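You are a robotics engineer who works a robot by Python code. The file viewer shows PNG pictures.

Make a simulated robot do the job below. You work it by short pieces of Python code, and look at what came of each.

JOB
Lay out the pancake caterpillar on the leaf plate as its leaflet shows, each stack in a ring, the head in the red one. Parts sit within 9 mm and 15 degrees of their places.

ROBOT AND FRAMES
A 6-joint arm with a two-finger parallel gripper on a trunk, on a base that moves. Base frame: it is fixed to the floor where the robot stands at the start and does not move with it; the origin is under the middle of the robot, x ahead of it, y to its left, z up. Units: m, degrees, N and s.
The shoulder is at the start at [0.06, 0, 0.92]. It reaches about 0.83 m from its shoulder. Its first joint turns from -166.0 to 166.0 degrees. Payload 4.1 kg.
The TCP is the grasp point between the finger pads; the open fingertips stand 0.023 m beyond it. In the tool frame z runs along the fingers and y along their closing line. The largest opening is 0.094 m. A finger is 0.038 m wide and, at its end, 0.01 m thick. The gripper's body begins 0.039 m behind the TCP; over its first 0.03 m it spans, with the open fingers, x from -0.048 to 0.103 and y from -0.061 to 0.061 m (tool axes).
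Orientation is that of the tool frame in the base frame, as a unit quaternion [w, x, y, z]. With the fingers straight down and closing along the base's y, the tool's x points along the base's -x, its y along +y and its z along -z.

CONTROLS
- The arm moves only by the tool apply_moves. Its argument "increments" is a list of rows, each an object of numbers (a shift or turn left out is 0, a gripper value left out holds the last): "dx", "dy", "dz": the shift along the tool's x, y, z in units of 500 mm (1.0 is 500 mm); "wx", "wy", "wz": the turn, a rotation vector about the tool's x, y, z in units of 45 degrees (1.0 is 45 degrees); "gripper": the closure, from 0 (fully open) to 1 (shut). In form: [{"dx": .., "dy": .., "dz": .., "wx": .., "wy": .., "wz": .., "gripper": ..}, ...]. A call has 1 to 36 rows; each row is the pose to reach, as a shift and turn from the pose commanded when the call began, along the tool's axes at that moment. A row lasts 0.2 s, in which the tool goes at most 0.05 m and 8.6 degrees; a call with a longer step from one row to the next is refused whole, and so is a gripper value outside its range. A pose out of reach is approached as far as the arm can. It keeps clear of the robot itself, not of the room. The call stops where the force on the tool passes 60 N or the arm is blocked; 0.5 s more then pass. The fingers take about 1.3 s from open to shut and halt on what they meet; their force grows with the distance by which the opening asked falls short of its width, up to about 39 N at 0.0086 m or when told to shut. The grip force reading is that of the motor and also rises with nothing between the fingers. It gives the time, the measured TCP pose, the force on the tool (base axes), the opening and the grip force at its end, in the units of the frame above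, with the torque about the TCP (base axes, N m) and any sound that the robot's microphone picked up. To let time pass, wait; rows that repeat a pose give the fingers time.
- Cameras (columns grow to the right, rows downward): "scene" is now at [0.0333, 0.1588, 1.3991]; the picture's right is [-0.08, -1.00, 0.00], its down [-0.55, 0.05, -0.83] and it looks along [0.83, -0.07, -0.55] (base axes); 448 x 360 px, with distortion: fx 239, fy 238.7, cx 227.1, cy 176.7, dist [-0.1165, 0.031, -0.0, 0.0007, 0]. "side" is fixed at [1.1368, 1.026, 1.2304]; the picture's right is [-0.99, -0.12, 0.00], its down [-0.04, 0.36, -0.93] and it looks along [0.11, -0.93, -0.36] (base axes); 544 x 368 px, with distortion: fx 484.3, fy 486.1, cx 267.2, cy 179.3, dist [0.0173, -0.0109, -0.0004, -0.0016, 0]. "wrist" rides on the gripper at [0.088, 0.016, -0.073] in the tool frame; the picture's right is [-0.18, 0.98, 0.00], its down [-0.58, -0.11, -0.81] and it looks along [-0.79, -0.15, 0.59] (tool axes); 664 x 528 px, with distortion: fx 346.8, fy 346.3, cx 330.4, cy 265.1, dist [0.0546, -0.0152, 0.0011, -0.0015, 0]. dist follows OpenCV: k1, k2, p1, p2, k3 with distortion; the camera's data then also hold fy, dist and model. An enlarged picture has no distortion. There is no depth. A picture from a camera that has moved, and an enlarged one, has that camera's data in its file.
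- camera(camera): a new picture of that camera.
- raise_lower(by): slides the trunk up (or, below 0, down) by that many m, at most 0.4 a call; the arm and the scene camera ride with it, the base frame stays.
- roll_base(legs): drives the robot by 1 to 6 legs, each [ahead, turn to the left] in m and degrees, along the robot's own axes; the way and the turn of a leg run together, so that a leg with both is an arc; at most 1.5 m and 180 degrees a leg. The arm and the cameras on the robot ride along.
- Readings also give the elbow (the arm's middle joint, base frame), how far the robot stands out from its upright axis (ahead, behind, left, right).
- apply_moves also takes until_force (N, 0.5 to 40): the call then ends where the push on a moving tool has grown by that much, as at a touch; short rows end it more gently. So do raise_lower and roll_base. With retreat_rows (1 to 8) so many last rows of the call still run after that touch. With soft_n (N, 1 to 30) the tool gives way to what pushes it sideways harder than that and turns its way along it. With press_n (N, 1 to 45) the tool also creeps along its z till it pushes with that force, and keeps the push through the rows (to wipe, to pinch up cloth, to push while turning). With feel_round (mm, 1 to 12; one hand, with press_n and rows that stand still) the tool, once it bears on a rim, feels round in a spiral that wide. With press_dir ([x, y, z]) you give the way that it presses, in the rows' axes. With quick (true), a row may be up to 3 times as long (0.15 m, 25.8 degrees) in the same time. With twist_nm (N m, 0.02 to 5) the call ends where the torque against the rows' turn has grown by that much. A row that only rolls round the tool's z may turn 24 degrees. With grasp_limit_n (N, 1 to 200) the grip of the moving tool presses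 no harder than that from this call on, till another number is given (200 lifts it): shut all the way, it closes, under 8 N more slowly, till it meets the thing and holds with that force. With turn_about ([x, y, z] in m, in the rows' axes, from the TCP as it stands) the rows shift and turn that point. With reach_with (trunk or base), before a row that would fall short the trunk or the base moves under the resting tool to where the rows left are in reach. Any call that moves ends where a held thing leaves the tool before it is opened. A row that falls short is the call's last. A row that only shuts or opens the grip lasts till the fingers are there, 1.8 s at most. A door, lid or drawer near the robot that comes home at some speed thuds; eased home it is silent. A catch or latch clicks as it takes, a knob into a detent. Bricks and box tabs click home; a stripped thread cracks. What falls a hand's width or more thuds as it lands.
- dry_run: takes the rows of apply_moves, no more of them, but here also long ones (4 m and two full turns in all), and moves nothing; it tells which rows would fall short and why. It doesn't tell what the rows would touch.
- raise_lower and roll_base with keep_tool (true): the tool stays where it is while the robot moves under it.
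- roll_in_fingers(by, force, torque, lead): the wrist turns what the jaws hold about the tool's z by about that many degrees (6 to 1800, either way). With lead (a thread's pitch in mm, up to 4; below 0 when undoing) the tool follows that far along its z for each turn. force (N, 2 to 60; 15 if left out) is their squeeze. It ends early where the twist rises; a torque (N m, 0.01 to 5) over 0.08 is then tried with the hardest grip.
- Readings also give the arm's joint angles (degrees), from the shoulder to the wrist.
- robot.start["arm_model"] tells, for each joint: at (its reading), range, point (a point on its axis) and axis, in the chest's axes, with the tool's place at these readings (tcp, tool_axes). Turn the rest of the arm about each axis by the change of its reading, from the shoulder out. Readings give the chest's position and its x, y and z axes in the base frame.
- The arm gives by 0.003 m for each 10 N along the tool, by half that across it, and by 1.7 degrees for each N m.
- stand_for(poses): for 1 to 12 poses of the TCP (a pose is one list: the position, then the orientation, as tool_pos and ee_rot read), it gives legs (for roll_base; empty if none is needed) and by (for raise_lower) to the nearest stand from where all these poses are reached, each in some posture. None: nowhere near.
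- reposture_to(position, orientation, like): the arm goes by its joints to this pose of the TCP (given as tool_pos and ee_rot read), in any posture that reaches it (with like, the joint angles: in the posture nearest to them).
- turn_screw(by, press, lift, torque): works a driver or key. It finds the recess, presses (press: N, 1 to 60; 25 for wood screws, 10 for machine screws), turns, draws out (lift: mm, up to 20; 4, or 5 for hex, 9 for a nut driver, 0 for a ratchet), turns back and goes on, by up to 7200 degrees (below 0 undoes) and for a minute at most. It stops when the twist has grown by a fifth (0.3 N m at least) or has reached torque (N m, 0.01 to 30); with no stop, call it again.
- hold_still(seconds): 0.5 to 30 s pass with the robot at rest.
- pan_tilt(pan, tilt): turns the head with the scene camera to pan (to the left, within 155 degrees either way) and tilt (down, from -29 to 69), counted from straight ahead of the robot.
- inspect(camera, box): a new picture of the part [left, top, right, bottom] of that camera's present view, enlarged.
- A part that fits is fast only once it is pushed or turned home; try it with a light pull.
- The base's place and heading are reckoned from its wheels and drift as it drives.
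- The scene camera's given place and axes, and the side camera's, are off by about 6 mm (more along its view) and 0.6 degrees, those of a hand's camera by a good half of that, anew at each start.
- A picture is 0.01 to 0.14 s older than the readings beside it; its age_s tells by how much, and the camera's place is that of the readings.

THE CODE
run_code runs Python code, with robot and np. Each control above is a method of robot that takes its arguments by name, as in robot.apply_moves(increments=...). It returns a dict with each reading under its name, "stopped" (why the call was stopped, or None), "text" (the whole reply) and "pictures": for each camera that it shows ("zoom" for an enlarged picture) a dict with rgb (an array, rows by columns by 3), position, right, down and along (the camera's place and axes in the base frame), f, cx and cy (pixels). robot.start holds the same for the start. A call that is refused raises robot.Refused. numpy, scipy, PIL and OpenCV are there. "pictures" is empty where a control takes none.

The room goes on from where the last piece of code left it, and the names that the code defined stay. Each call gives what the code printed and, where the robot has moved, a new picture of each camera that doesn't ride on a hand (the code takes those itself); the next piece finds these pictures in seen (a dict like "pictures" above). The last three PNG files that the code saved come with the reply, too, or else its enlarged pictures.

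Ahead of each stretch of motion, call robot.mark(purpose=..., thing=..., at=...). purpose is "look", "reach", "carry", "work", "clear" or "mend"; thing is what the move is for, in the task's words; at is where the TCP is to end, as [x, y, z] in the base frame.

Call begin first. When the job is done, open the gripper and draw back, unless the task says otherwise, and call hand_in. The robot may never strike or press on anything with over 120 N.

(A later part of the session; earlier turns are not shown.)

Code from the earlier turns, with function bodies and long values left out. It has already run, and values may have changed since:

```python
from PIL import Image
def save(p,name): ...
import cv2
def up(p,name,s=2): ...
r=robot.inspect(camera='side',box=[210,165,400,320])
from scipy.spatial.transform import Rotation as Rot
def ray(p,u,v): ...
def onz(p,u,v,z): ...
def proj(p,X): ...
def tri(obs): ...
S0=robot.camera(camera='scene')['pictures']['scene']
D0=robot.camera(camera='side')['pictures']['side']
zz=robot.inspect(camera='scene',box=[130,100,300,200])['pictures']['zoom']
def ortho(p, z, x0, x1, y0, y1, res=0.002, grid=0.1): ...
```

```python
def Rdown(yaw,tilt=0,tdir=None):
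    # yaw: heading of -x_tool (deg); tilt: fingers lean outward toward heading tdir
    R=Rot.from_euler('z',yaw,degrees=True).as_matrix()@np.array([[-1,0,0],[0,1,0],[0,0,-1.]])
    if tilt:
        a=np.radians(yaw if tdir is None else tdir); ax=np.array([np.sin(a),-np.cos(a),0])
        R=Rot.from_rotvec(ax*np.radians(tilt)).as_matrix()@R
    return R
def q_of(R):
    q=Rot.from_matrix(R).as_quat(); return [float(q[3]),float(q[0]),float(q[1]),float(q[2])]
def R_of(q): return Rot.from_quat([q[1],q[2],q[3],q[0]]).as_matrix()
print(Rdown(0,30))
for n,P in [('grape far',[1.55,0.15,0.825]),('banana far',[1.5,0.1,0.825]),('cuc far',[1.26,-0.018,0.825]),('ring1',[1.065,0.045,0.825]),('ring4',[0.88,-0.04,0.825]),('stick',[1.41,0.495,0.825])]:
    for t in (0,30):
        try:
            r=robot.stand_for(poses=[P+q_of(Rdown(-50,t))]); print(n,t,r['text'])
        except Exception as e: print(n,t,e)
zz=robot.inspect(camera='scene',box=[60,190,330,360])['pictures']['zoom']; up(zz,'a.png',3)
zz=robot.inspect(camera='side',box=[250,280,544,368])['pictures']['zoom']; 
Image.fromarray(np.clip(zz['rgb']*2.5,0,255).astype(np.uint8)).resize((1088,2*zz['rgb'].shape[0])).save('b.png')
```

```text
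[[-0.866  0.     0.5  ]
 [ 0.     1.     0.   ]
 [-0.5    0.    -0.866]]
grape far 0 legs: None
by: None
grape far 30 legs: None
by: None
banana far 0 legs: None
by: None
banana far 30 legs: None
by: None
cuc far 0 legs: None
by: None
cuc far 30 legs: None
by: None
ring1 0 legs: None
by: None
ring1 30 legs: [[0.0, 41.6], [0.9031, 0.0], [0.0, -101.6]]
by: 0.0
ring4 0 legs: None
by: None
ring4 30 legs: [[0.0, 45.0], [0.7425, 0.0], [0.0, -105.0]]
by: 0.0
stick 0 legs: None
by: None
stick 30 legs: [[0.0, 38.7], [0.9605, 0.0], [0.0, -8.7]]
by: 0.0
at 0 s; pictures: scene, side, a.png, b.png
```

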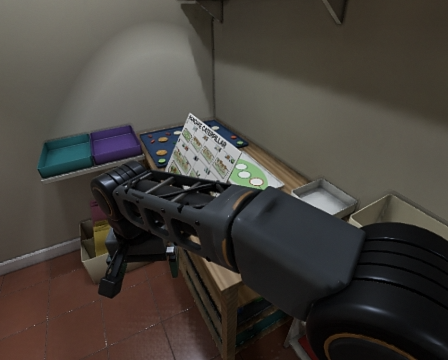

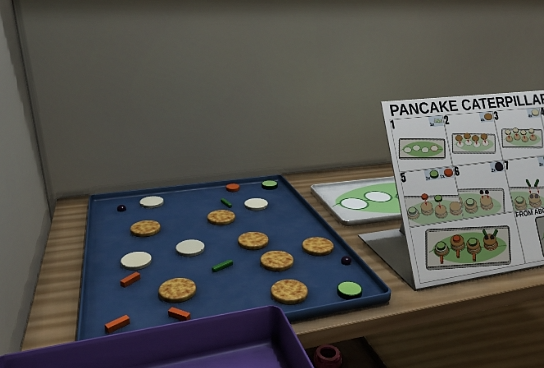

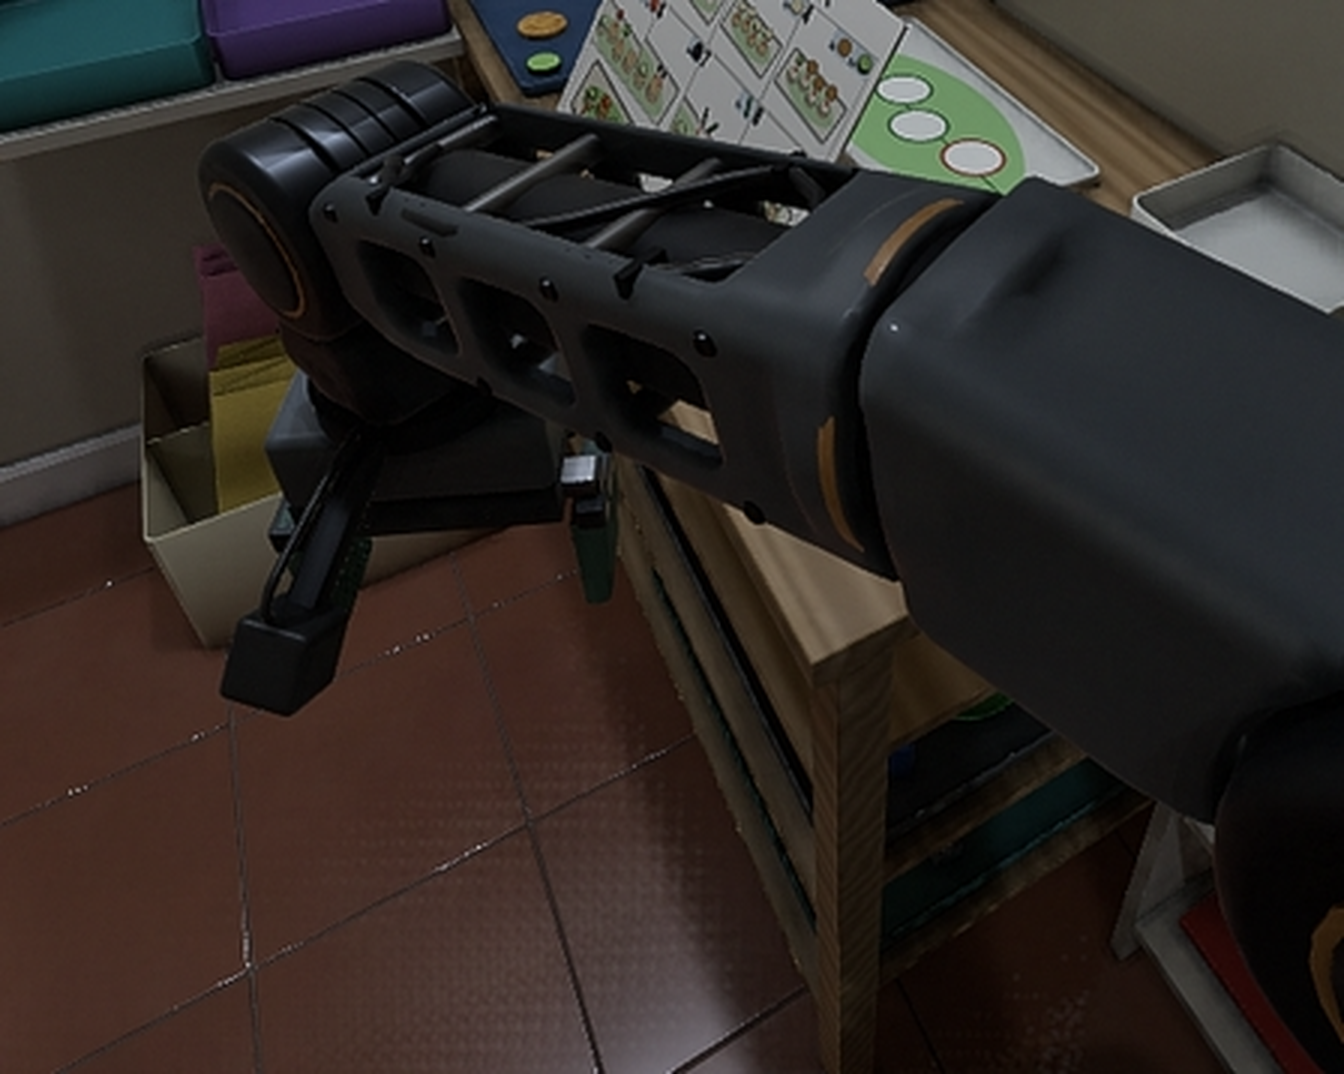

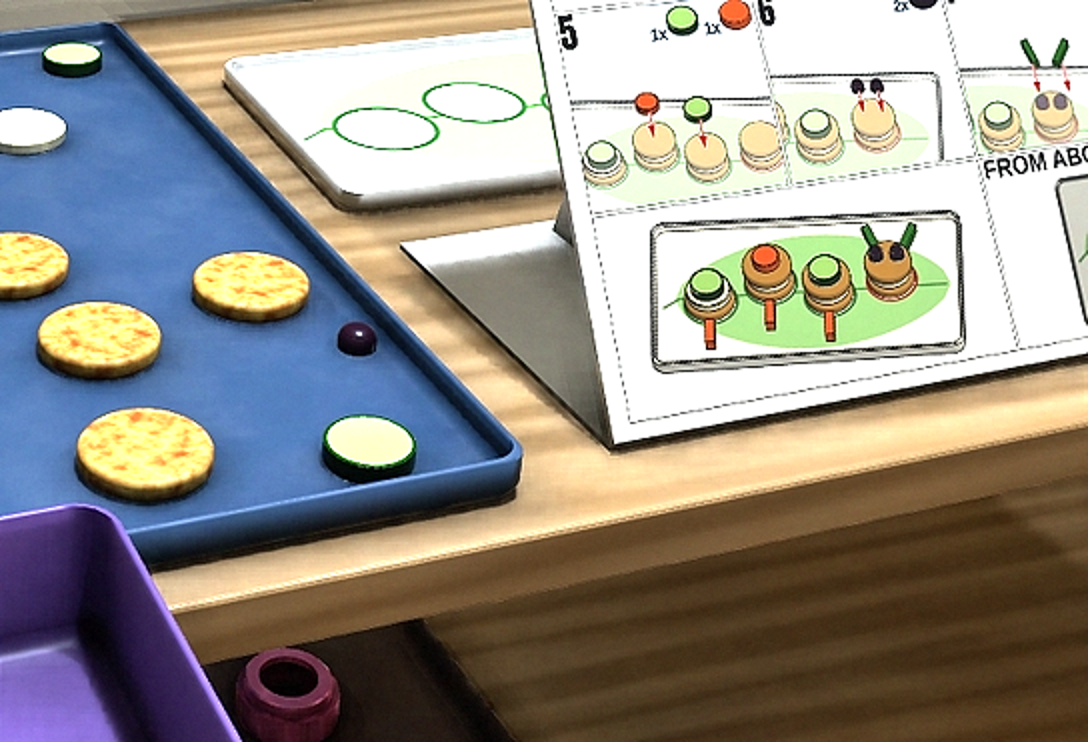

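```python
TH=np.radians(21.5); A0=np.array([0.385,0.145]); U=np.array([np.cos(TH),np.sin(TH)]); V=np.array([-np.sin(TH),np.cos(TH)])
def uv(P): P=np.array(P)[:2]-A0; return np.array([P@U,P@V])
def xy(u,v): return A0+u*U+v*V
def legs_end(legs,start=(0.002,0.0002,0.2)):
    x,y,h=start
    for a,t in legs:
        if abs(t)<1e-6: x+=a*np.cos(np.radians(h)); y+=a*np.sin(np.radians(h))
        else:
            rr=a/np.radians(t); x+=rr*(np.sin(np.radians(h+t))-np.sin(np.radians(h))); y-=rr*(np.cos(np.radians(h+t))-np.cos(np.radians(h)))
        h+=t
    return x,y,h
for (u,v) in [(0.75,-0.1),(0.85,-0.2),(0.9,-0.3),(1.0,-0.3),(1.0,-0.1),(1.1,-0.1),(1.1,0.2),(0.6,-0.3),(0.6,-0.4),(0.6,-0.5),(0.3,-0.3),(0.3,-0.4),(0.3,-0.5)]:
    for t in (0,30,60):
        P=list(xy(u,v))+[0.83]
        yaw=np.degrees(np.arctan2(*(np.array(P[:2])-xy(min(u,0.53),0.29))[::-1]))
        r=robot.stand_for(poses=[[float(a) for a in P]+q_of(Rdown(yaw,t))])
        if r['legs'] is None: print((u,v),t,None)
        else:
            e=legs_end(r['legs']); print((u,v),t,uv(e[:2]),np.round(e,3),r['by'])
```

```text
(0.75, -0.1) 0 [0.4376 0.319 ] [ 0.675  0.602 15.2  ] 0.0
(0.75, -0.1) 30 [0.2978 0.3738] [0.525 0.602 0.2  ] 0.0
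(0.75, -0.1) 60 [0.2006 0.3314] [0.45  0.527 0.2  ] 0.0
(0.85, -0.2) 0 [0.5071 0.2929] [ 0.75   0.603 30.2  ] 0.1
(0.85, -0.2) 30 [0.4376 0.319 ] [ 0.675  0.602 15.2  ] 0.0
(0.85, -0.2) 60 [0.3675 0.3467] [0.6   0.602 0.2  ] 0.0
(0.9, -0.3) 0 None
(0.9, -0.3) 30 [0.5071 0.2929] [ 0.75   0.603 30.2  ] 0.0
(0.9, -0.3) 60 [0.5071 0.2929] [ 0.75   0.603 30.2  ] 0.0
(1.0, -0.3) 0 None
(1.0, -0.3) 30 None
(1.0, -0.3) 60 [0.5071 0.2929] [ 0.75   0.603 30.2  ] 0.0
(1.0, -0.1) 0 [0.5071 0.2929] [ 0.75   0.603 30.2  ] 0.1
(1.0, -0.1) 30 [0.5071 0.2929] [ 0.75   0.603 30.2  ] 0.0
(1.0, -0.1) 60 [0.4376 0.319 ] [ 0.675  0.602 15.2  ] 0.0
(1.1, -0.1) 0 None
(1.1, -0.1) 30 [0.5071 0.2929] [ 0.75   0.603 30.2  ] 0.0
(1.1, -0.1) 60 [0.5071 0.2929] [ 0.75   0.603 30.2  ] 0.0
(1.1, 0.2) 0 [0.5071 0.2929] [ 0.75   0.603 30.2  ] 0.1
(1.1, 0.2) 30 [0.4647 0.3893] [ 0.675  0.678 15.2  ] 0.0
(1.1, 0.2) 60 [0.3945 0.417 ] [0.599 0.678 0.2  ] 0.0
(0.6, -0.3) 0 None
(0.6, -0.3) 30 [0.4376 0.319 ] [ 0.675  0.602 15.2  ] 0.0
(0.6, -0.3) 60 [0.2705 0.3041] [ 0.525  0.527 15.2  ] 0.0
(0.6, -0.4) 0 None
(0.6, -0.4) 30 None
(0.6, -0.4) 60 [0.4376 0.319 ] [  0.675   0.602 -59.8  ] 0.0
(0.6, -0.5) 0 None
(0.6, -0.5) 30 None
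(0.6, -0.5) 60 None
(0.3, -0.3) 0 [0.2705 0.3041] [  0.525   0.527 -59.8  ] 0.1
(0.3, -0.3) 30 [0.1034 0.2888] [ 0.375  0.452 15.2  ] 0.0
(0.3, -0.3) 60 [0.0336 0.3158] [0.3   0.451 0.2  ] 0.0
(0.3, -0.4) 0 None
(0.3, -0.4) 30 None
(0.3, -0.4) 60 [0.1034 0.2888] [ 0.375  0.452 15.2  ] 0.0
(0.3, -0.5) 0 None
(0.3, -0.5) 30 None
(0.3, -0.5) 60 None
at 0 s; pictures: scene, side
```

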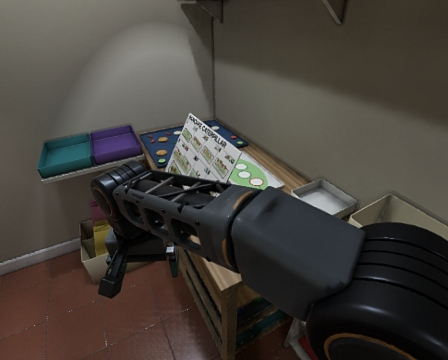

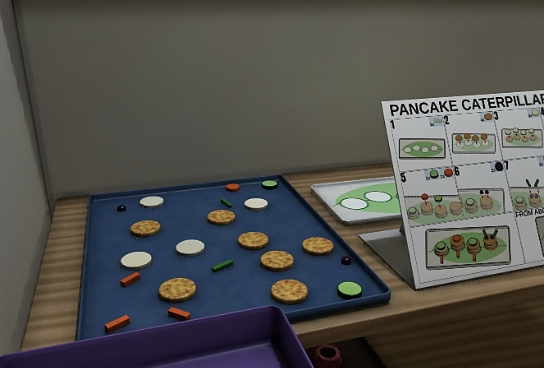

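```python
robot.mark(purpose='look',thing='the floor in front of the table',at=[0.319,0.289,1.011])
r=robot.pan_tilt(pan=50,tilt=55); print(r['text'])
S1=robot.camera(camera='scene')['pictures']['scene']; up(S1,'a.png',3)
Image.fromarray(ortho(S1,0.0,-0.6,1.6,-0.5,1.8)).save('c.png')
```

```text
time: 1.6
tool_pos: [0.3189, 0.2893, 1.011]
ee_rot: [-0.001, 0.0, 1.0, 0.0]
wrist_force: [0.4, -0.1, 0.5]
moment: [0.0, 0.0, -0.02]
finger_gap: 0.0938
grasp_force: 0.1
joint angles: [-48.1, 2.8, 0.0, 100.5, 0.0, 76.7, 48.1]
elbow: [0.0948, 0.0391, 1.2305]
trunk travel left (down, up): [-0.35, 0.24]
robot x, y, heading: [0.002, 0.0002, 0.2]
stands out: [0.371, 0.255, 0.35, 0.268]
chest position: [-0.0004, 0.0007, 0.9203]
chest axes: [[1.0, 0.0, 0.0], [0.0, 1.0, -0.0001], [0.0, 0.0001, 1.0]]
head pan, tilt: [49.9, 55.0]
at 2 s; pictures: scene, side, a.png, c.png
```

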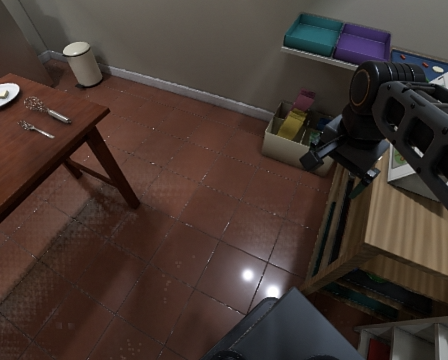

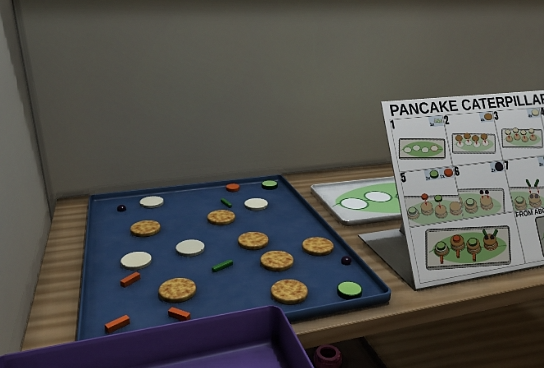

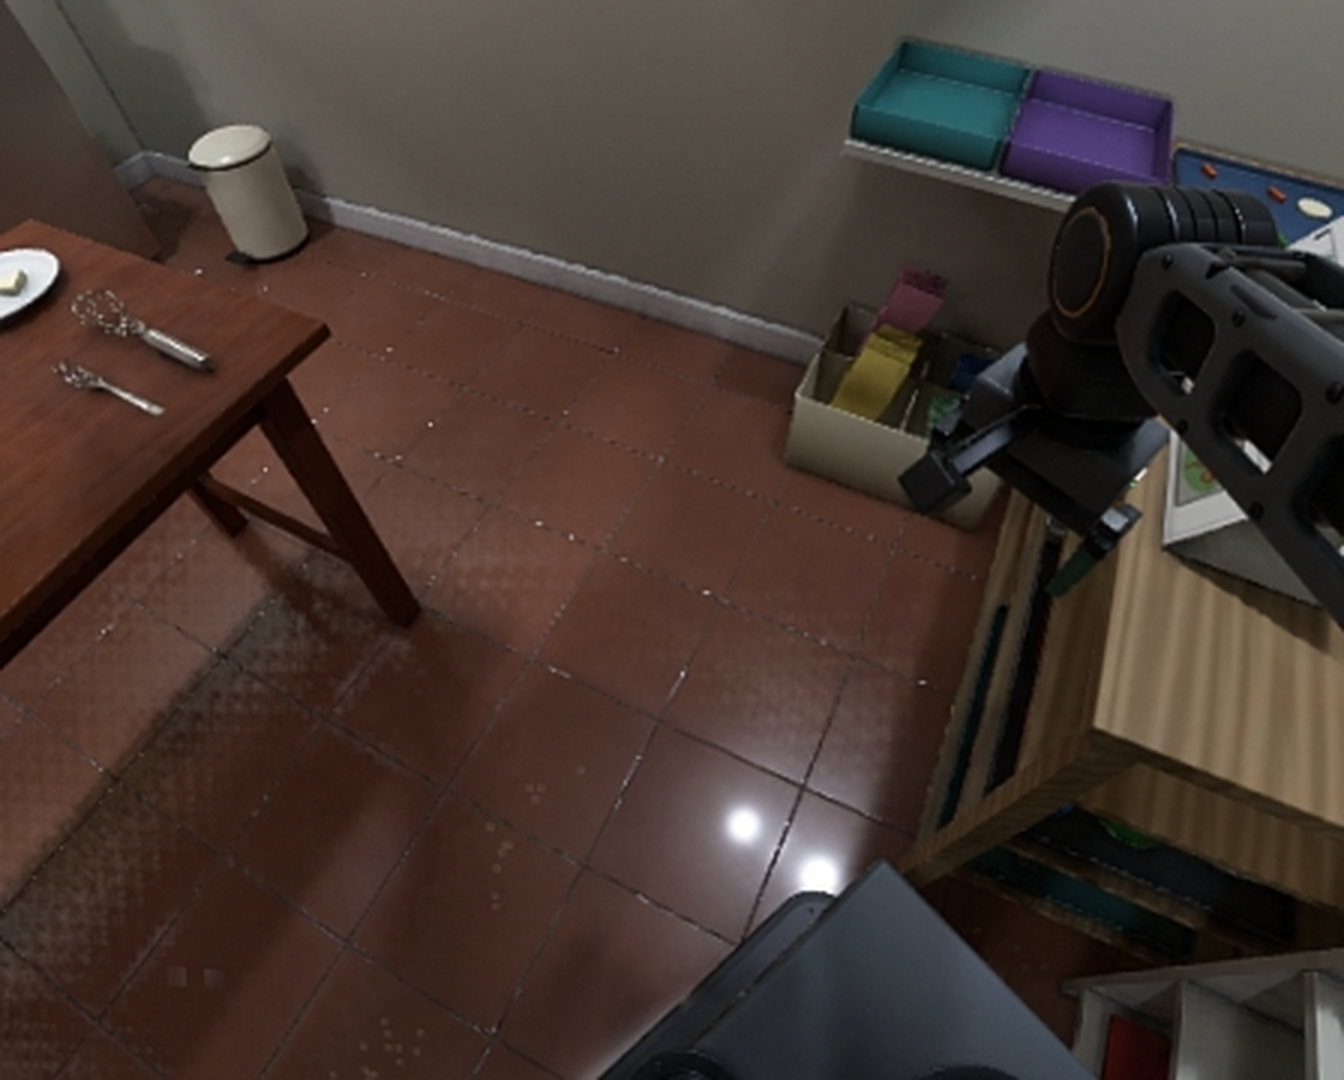

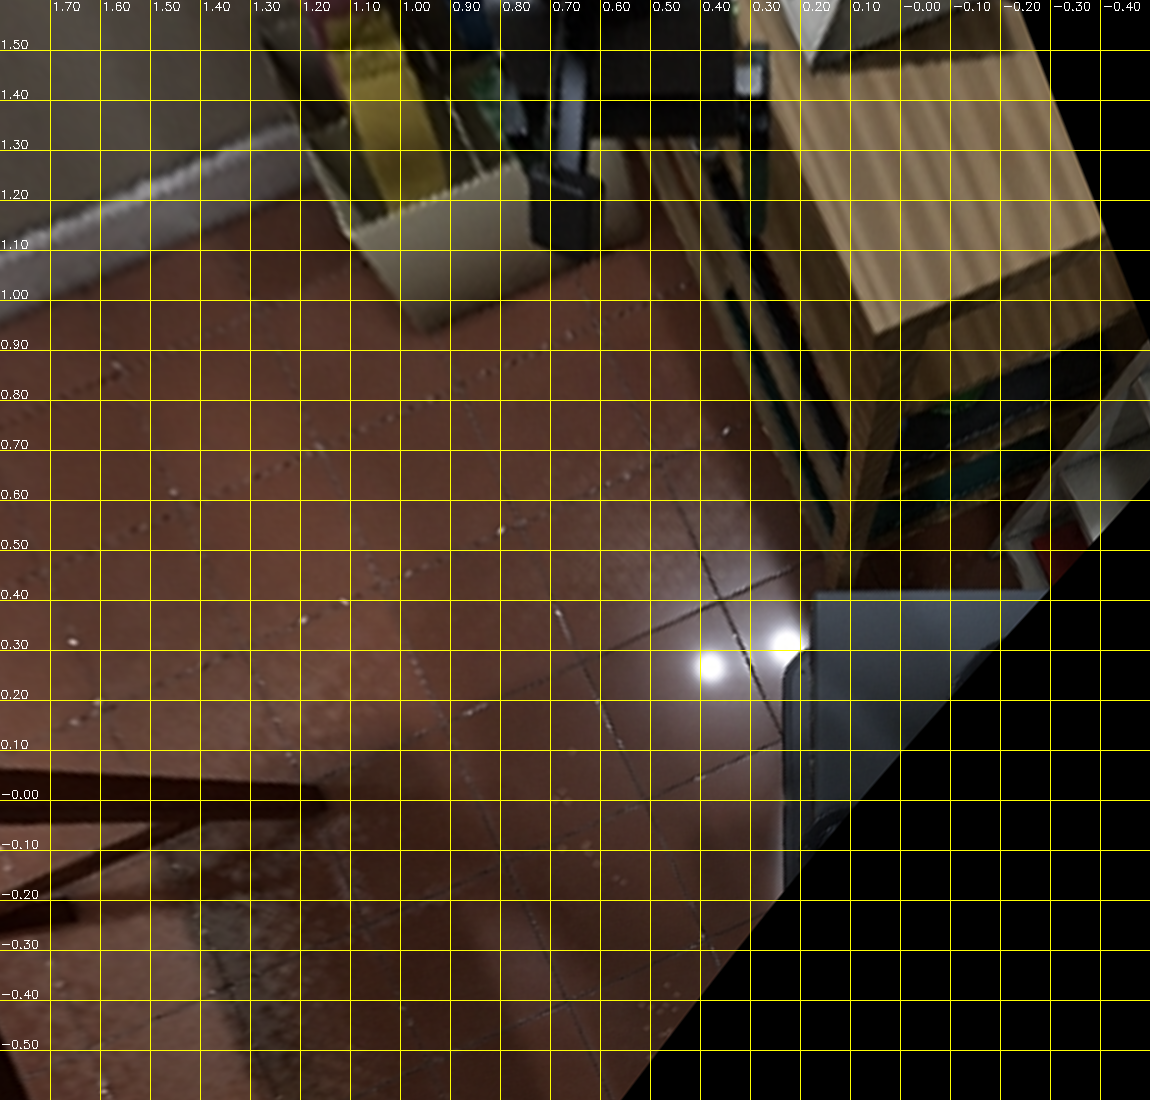

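```python
Z1=robot.inspect(camera='scene',box=[190,260,380,360])['pictures']['zoom']; up(Z1,'b.png',2)
robot.mark(purpose='reach',thing='the parts on the tray',at=[0.319,0.289,1.241])
r=robot.raise_lower(by=0.23); print(r['text'])
S2=robot.camera(camera='scene')['pictures']['scene']; up(S2,'a.png',3)
Z2=robot.inspect(camera='scene',box=[190,260,380,360])['pictures']['zoom']; up(Z2,'c.png',2)
print(S1['position'],S2['position'])
```

```text
time: 4.8
tool_pos: [0.3186, 0.2893, 1.2393]
ee_rot: [-0.001, 0.0, 1.0, 0.0]
wrist_force: [-0.2, -0.4, 0.2]
moment: [-0.01, 0.02, 0.02]
finger_gap: 0.0938
grasp_force: 0.1
joint angles: [-48.1, 2.9, 0.0, 100.7, 0.0, 76.4, 48.1]
elbow: [0.0931, 0.0378, 1.4595]
trunk travel left (down, up): [-0.58, 0.01]
robot x, y, heading: [0.002, 0.0002, 0.2]
stands out: [0.371, 0.255, 0.35, 0.268]
chest position: [0.0006, 0.0005, 1.1513]
chest axes: [[1.0, 0.0, 0.0], [0.0, 1.0, -0.0001], [0.0, 0.0001, 1.0]]
head pan, tilt: [49.9, 55.0]
[-0.0114  0.2244  1.3672] [-0.0114  0.2244  1.5978]
at 5 s; pictures: scene, side, b.png, a.png, c.png
```

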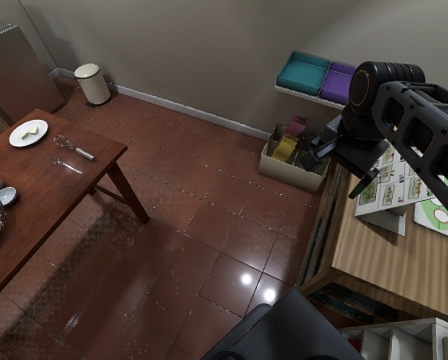

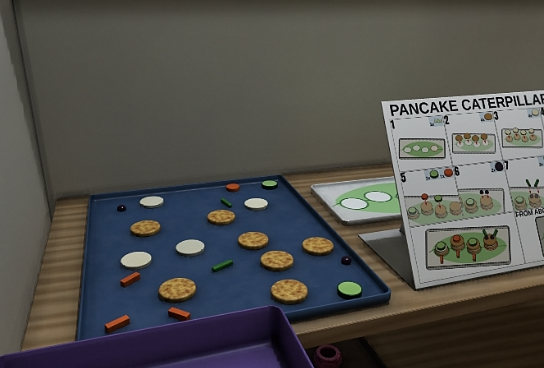

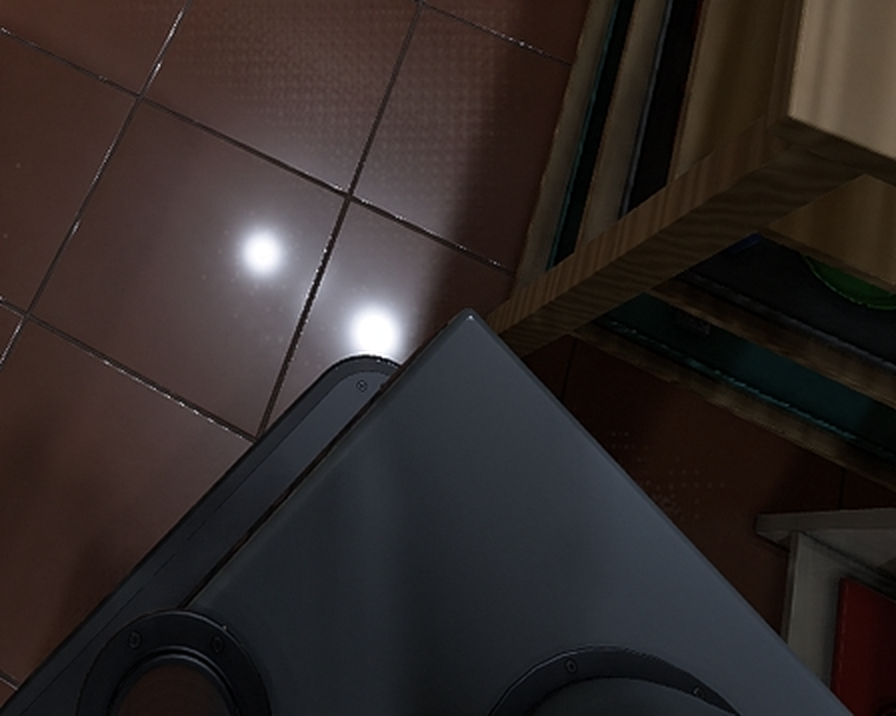

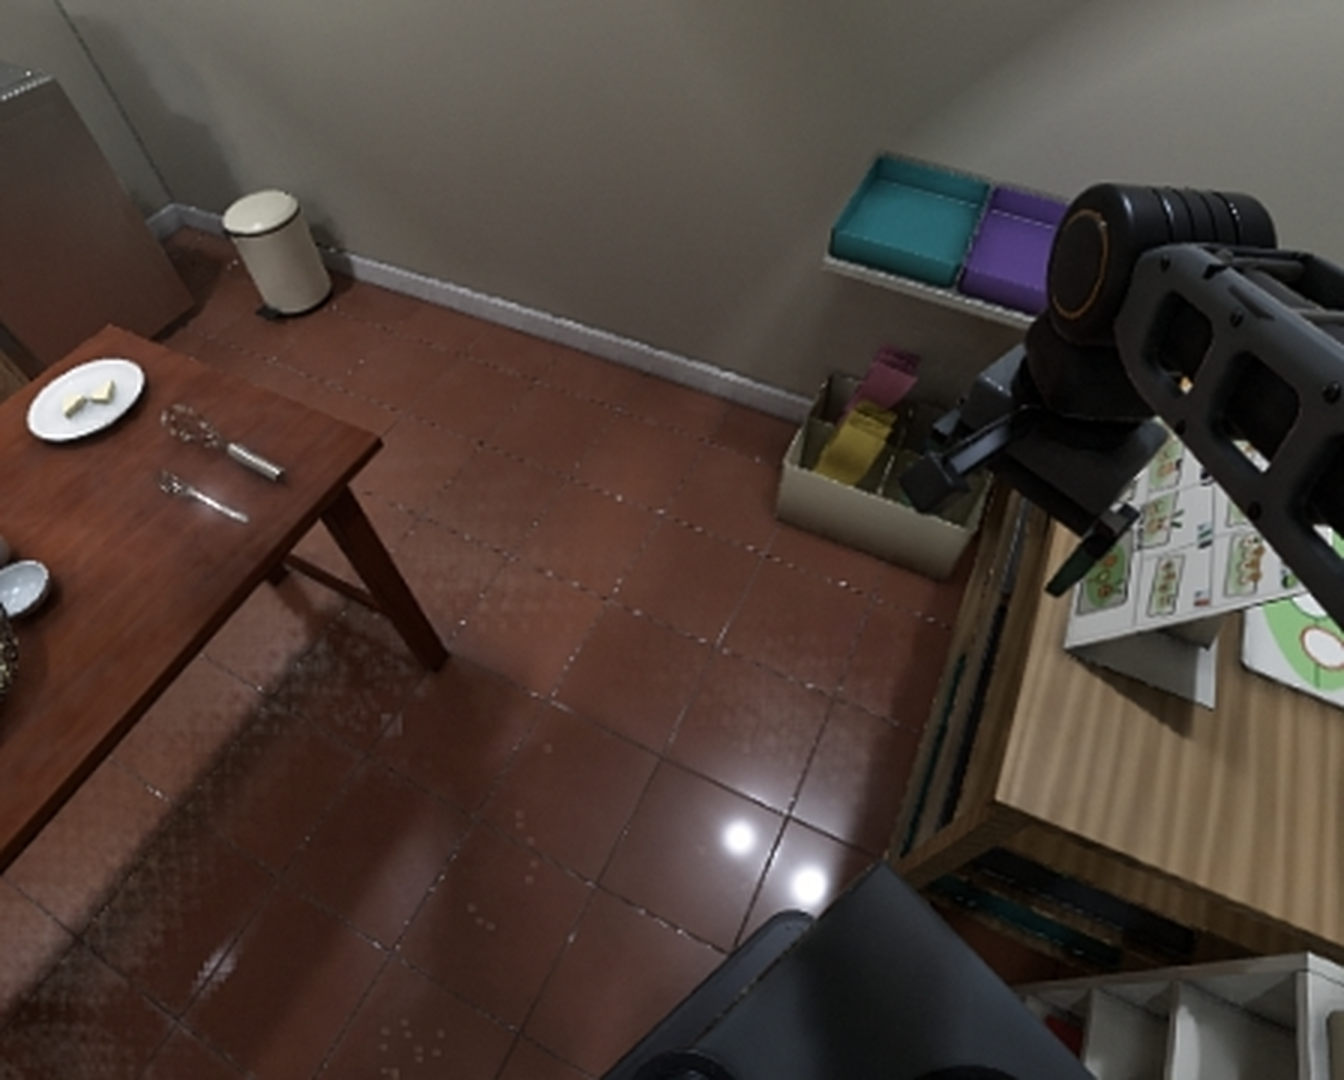

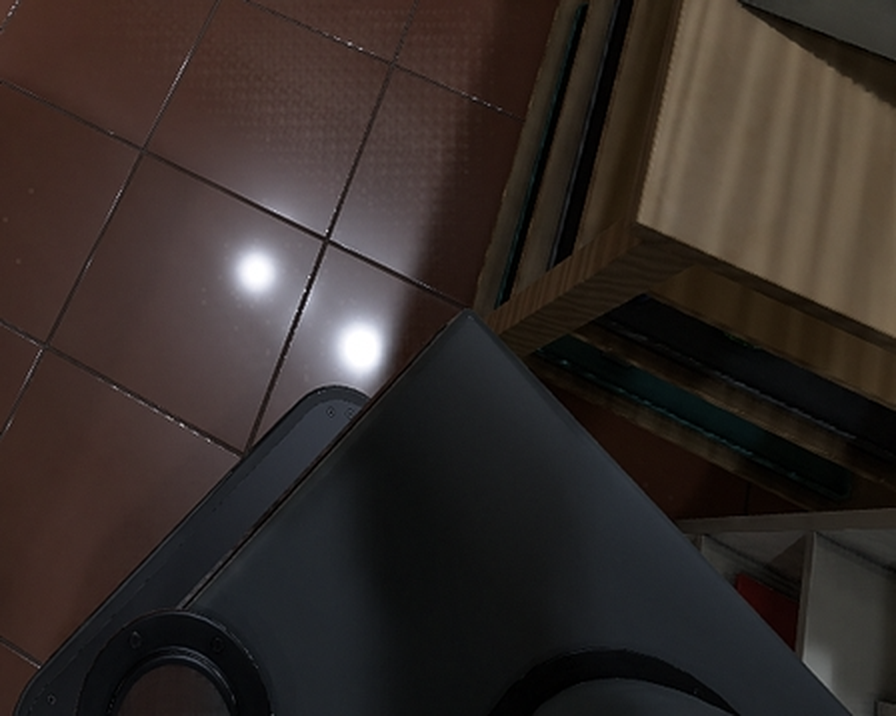

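```python
print('screw',tri([(Z1,362/2,385/2),(Z2,331/2,411/2)]))
X,_=tri([(Z1,362/2,385/2),(Z2,331/2,411/2)])
h=X[2]
for px in [(258,440),(320,375),(345,358),(375,355),(400,365),(20,680)]:
    print(px,onz(Z1,px[0]/2,px[1]/2,h))
for px in [(245,455),(300,398),(335,385),(365,395),(20,685)]:
    print(px,onz(Z2,px[0]/2,px[1]/2,h))
print('table corner',tri([(Z1,787/2,115/2),(Z2,638/2,222/2)]))
print('deck corner',[onz(Z1,470/2,308/2,z) for z in (0.7,0.72,0.75)])
print('bin BL',onz(S2,778/3,518/3,0),uv(onz(S2,778/3,518/3,0)),'bin BR',onz(S2,945/3,578/3,0),uv(onz(S2,945/3,578/3,0)))
X,e=tri([(S1,795/3,397/3),(S2,780/3,462/3)]); print('bin top L',X,uv(X),e)
X,e=tri([(S1,843/3,152/3),(S2,823/3,265/3)]); print('shelf corner',X,uv(X),e)
X,e=tri([(S1,330/3,328/3),(S2,383/3,441/3)]); print('table2 corner',X,uv(X),e)
X,e=tri([(S1,1165/3,545/3),(S2,1065/3,648/3)]); print('leaflet BR',X,uv(X),e)
zz=robot.inspect(camera='scene',box=[345,140,420,235])['pictures']['zoom']; up(zz,'a.png',3)
ZL0=zz
zz=robot.inspect(camera='scene',box=[250,100,350,220])['pictures']['zoom']; up(zz,'b.png',3)
ZB0=zz
```

```text
screw (array([0.203 , 0.2008, 0.2734]), [np.float64(0.00017574805388025539), np.float64(0.00017574805388032163)])
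(258, 440) [0.098  0.2313 0.2734]
(320, 375) [0.1787 0.2323 0.2734]
(345, 358) [0.207  0.2272 0.2734]
(375, 355) [0.2308 0.2106 0.2734]
(400, 365) [0.2427 0.1895 0.2734]
(20, 680) [-0.1664  0.2329  0.2734]
(245, 455) [0.1006 0.2317 0.2734]
(300, 398) [0.1852 0.2323 0.2734]
(335, 385) [0.2248 0.216  0.2734]
(365, 395) [0.2436 0.1871 0.2734]
(20, 685) [-0.2013  0.2316  0.2734]
table corner (array([0.3824, 0.1503, 0.7958]), [np.float64(0.0009919336389986714), np.float64(0.0009919336389986636)])
deck corner [array([0.1979, 0.1969, 0.7   ]), array([0.1917, 0.1977, 0.72  ]), array([0.1823, 0.199 , 0.75  ])]
bin BL [0.9402 0.9414 0.    ] [0.8084 0.5375] bin BR [1.1427 0.5158 0.    ] [0.8409 0.0673]
bin top L [0.9424 0.9635 0.2145] [0.8186 0.5573] [np.float64(0.004544530419917986), np.float64(0.004544530419918066)]
shelf corner [0.9889 0.9802 0.765 ] [0.868  0.5557] [np.float64(0.00038182973299285156), np.float64(0.0003818297329930965)]
table2 corner [0.1151 1.125  0.7509] [0.108  1.0107] [np.float64(0.000754119779978846), np.float64(0.0007541197799787969)]
leaflet BR [0.5959 0.2034 0.8068] [ 0.2177 -0.0229] [np.float64(4.4470799217815856e-05), np.float64(4.4470799217822314e-05)]
at 5 s; pictures: a.png, b.png
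```

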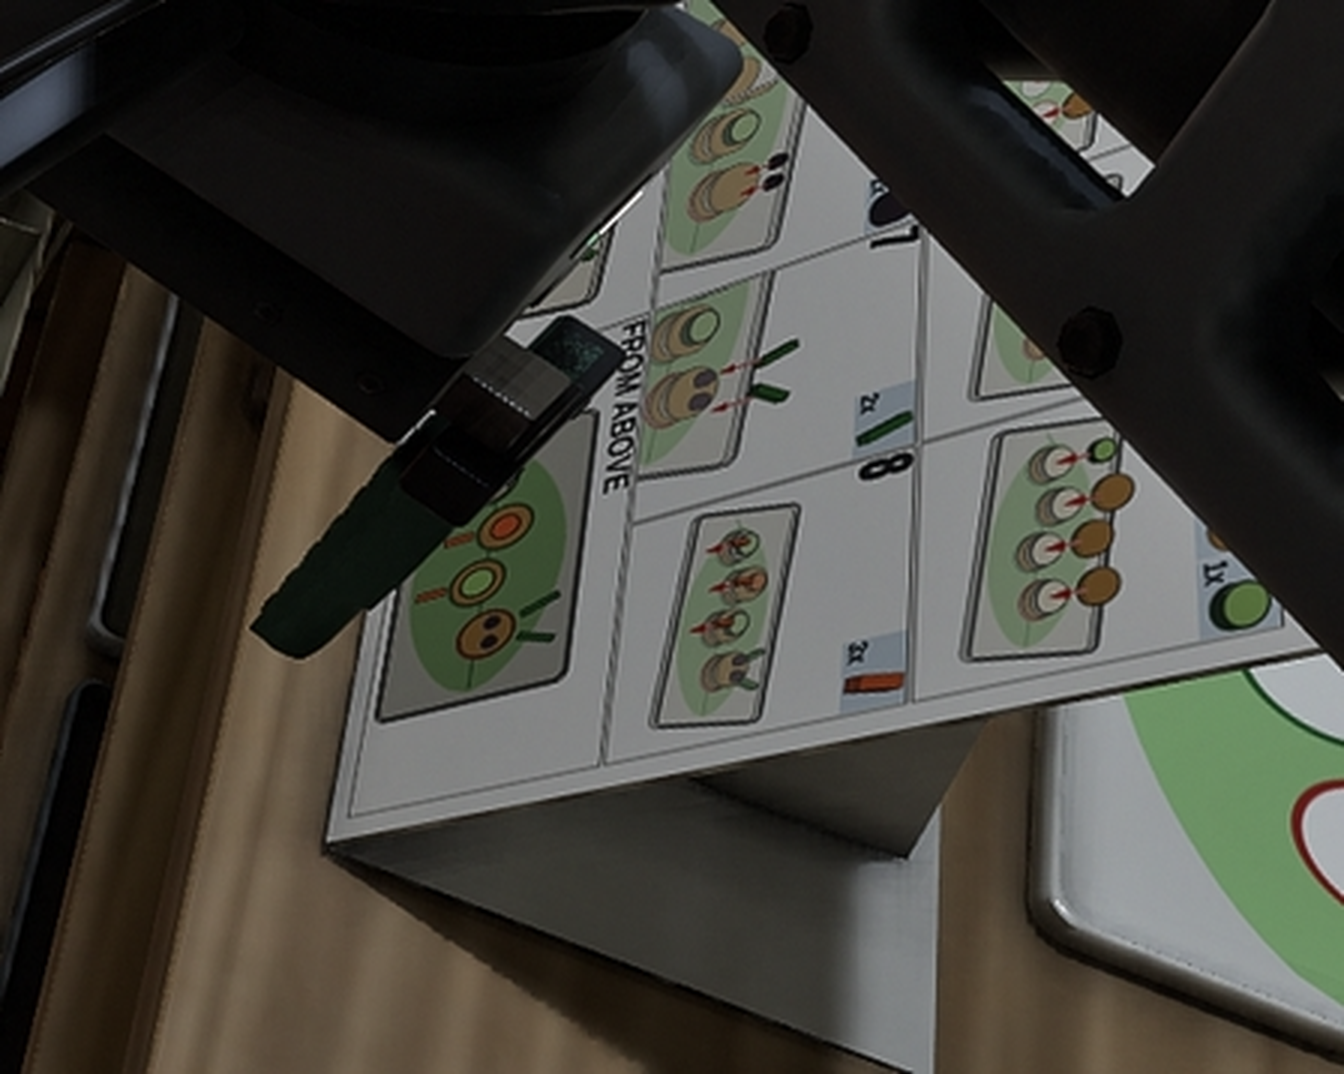

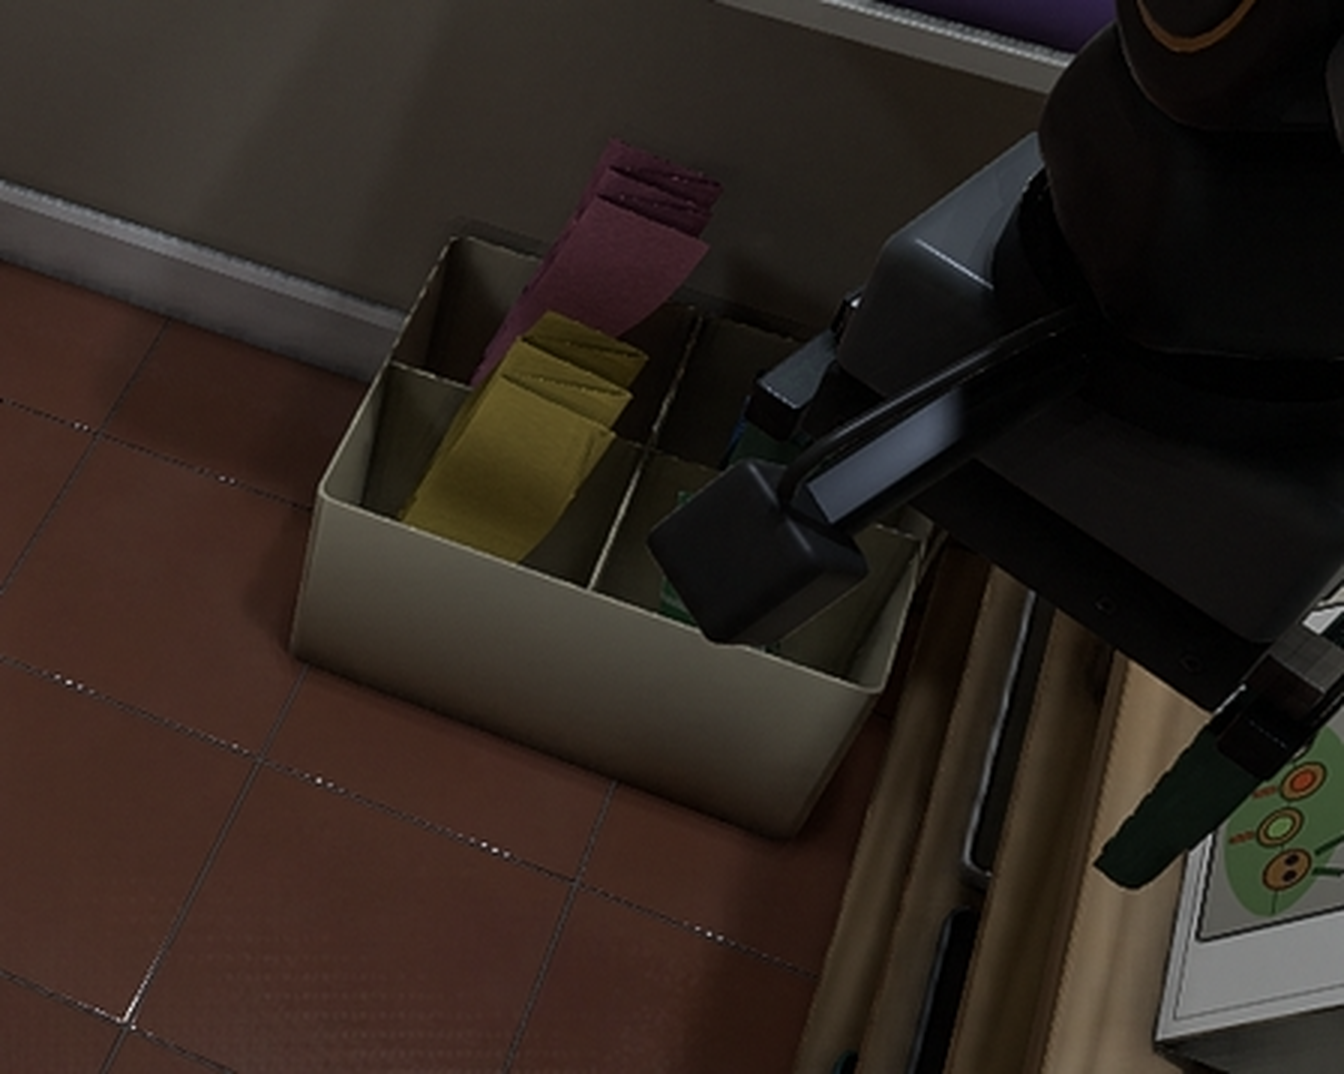

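```python
st=np.array([0.002,0.0002]); T=xy(0.555,0.86); ch=T-st; L=np.linalg.norm(ch); cd=np.degrees(np.arctan2(ch[1],ch[0]))
h0=66+21.5; half=h0-cd; arc=L*np.radians(half)/np.sin(np.radians(half)); hend=h0-2*half
legs=[[0,round(h0-0.2,1)],[round(float(arc),3),round(float(-2*half),1)],[0,round(float(21.5-90-hend),1)]]
print(legs,legs_end(legs),T)
hf=np.radians(21.5-90)
robot.mark(purpose='reach',thing='the parts on the tray',at=[float(T[0]+0.317*np.cos(hf)-0.288*np.sin(hf)),float(T[1]+0.317*np.sin(hf)+0.288*np.cos(hf)),1.24])
r=robot.roll_base(legs=legs); print(r['text'])
S3=robot.camera(camera='scene')['pictures']['scene']; up(S3,'a.png',3)
W3=robot.camera(camera='wrist')['pictures']['wrist']; up(W3,'b.png',2)
```

```text
[[0, 87.3], [1.328, -48.9], [0, -107.1]] (np.float64(0.585765412288364), np.float64(1.14838005181191), -68.5) [0.5862 1.1486]
time: 19.5
tool_pos: [0.9659, 0.9497, 1.24]
ee_rot: [0.0, 0.555, 0.832, 0.001]
wrist_force: [-0.2, 0.2, 0.3]
moment: [0.01, 0.03, 0.02]
finger_gap: 0.0938
grasp_force: 0.1
joint angles: [-48.1, 2.8, 0.0, 100.5, 0.0, 76.7, 48.1]
elbow: [0.6471, 1.0624, 1.4609]
trunk travel left (down, up): [-0.58, 0.01]
robot x, y, heading: [0.5729, 1.1285, -67.6]
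stands out: [0.372, 0.258, 0.35, 0.268]
chest position: [0.5753, 1.1323, 1.1505]
chest axes: [[0.3844, -0.9232, -0.0003], [0.9232, 0.3844, -0.0001], [0.0002, -0.0002, 1.0]]
head pan, tilt: [49.9, 55.0]
cut short: leg 2
at 20 s; pictures: scene, side, a.png, b.png
```

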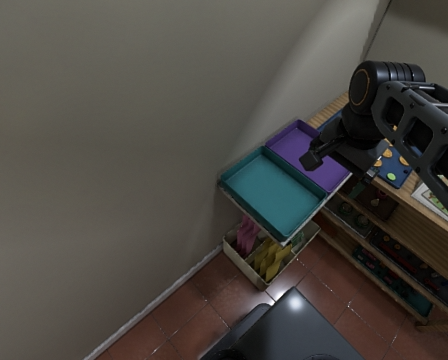

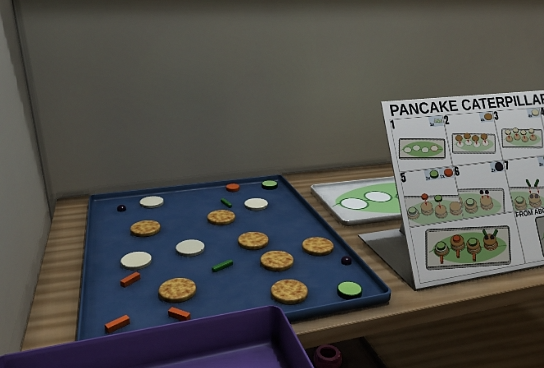

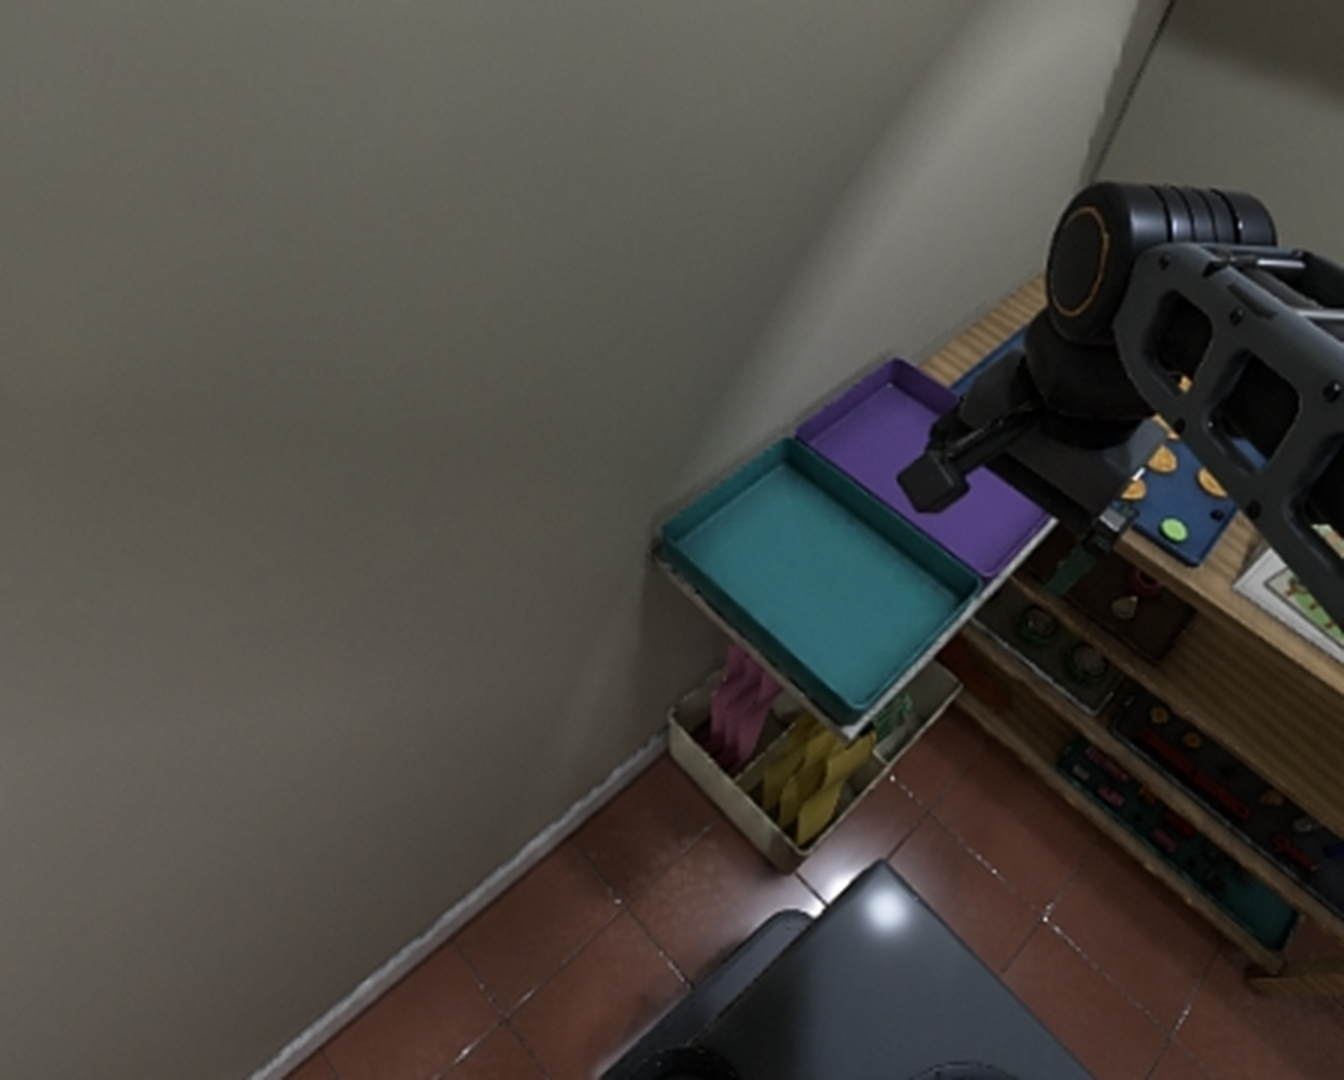

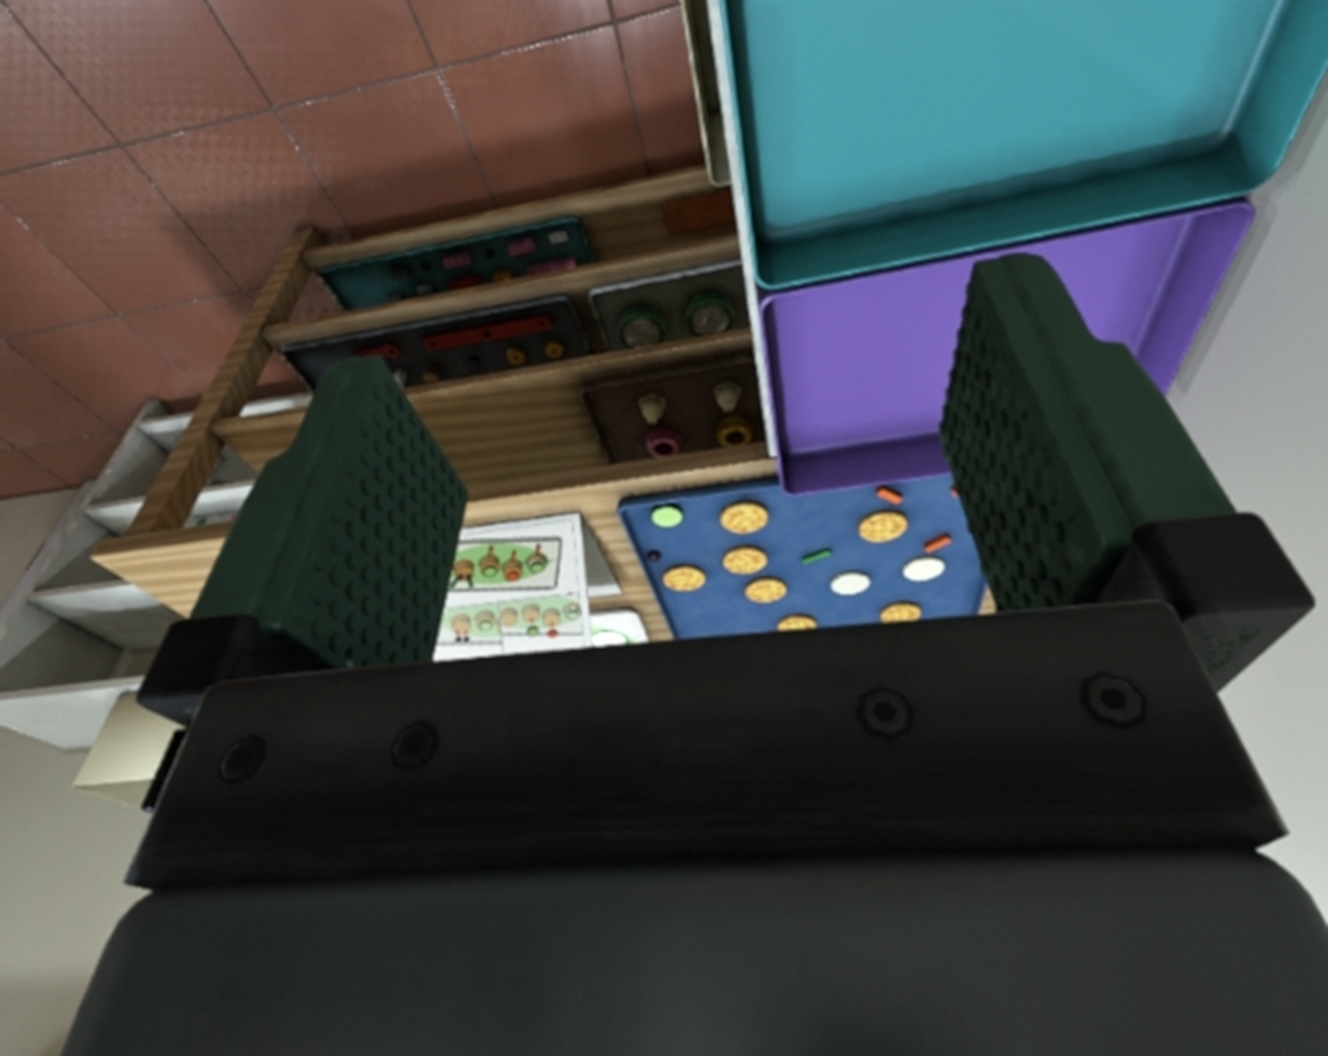

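```python
print(r['stopped'], [k for k in r])
def rob(P,rr):
    c=np.array(rr['chest position']); A=np.array(rr['chest axes'])
    x,y,h=rr['robot x, y, heading']
    hh=np.arctan2(A[1,0],A[0,0]) if abs(np.degrees(np.arctan2(A[1,0],A[0,0]))-h)<5 else np.arctan2(A[0,1],A[0,0])
    d=np.array(P)[:2]-c[:2]
    return np.array([d[0]*np.cos(hh)+d[1]*np.sin(hh),-d[0]*np.sin(hh)+d[1]*np.cos(hh)])
R3=r
Z3=robot.inspect(camera='scene',box=[215,190,345,330])['pictures']['zoom']; up(Z3,'a.png',3)
Z3b=robot.inspect(camera='scene',box=[340,150,448,335])['pictures']['zoom']; up(Z3b,'b.png',3)
for n,P in [('grape far',[1.55,0.15,0.825]),('banana far',[1.5,0.1,0.825]),('cuc far',[1.26,-0.018,0.825]),('pan7',[1.475,0.21,0.825])]:
    for t in (0,30,45,60):
        yaw=np.degrees(np.arctan2(*(np.array(P[:2])-xy(0.57,0.205))[::-1]))
        q=robot.stand_for(poses=[P+q_of(Rdown(yaw,t))])
        if q['legs'] is None: print(n,t,None)
        else:
            e=legs_end(q['legs'],R3['robot x, y, heading']); print(n,t,uv(e[:2]),np.round(e,3),q['by'])
```

```text
None ['stopped', 'text', 'time', 'tool_pos', 'ee_rot', 'wrist_force', 'moment', 'finger_gap', 'grasp_force', 'joint angles', 'elbow', 'trunk travel left (down, up)', 'robot x, y, heading', 'stands out', 'chest position', 'chest axes', 'head pan, tilt', 'cut short', 'pictures']
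grape far 0 None
grape far 30 None
grape far 45 None
grape far 60 None
banana far 0 None
banana far 30 None
banana far 45 None
banana far 60 None
cuc far 0 None
cuc far 30 None
cuc far 45 None
cuc far 60 None
pan7 0 None
pan7 30 None
pan7 45 None
pan7 60 None
at 20 s; pictures: scene, side, a.png, b.png
```

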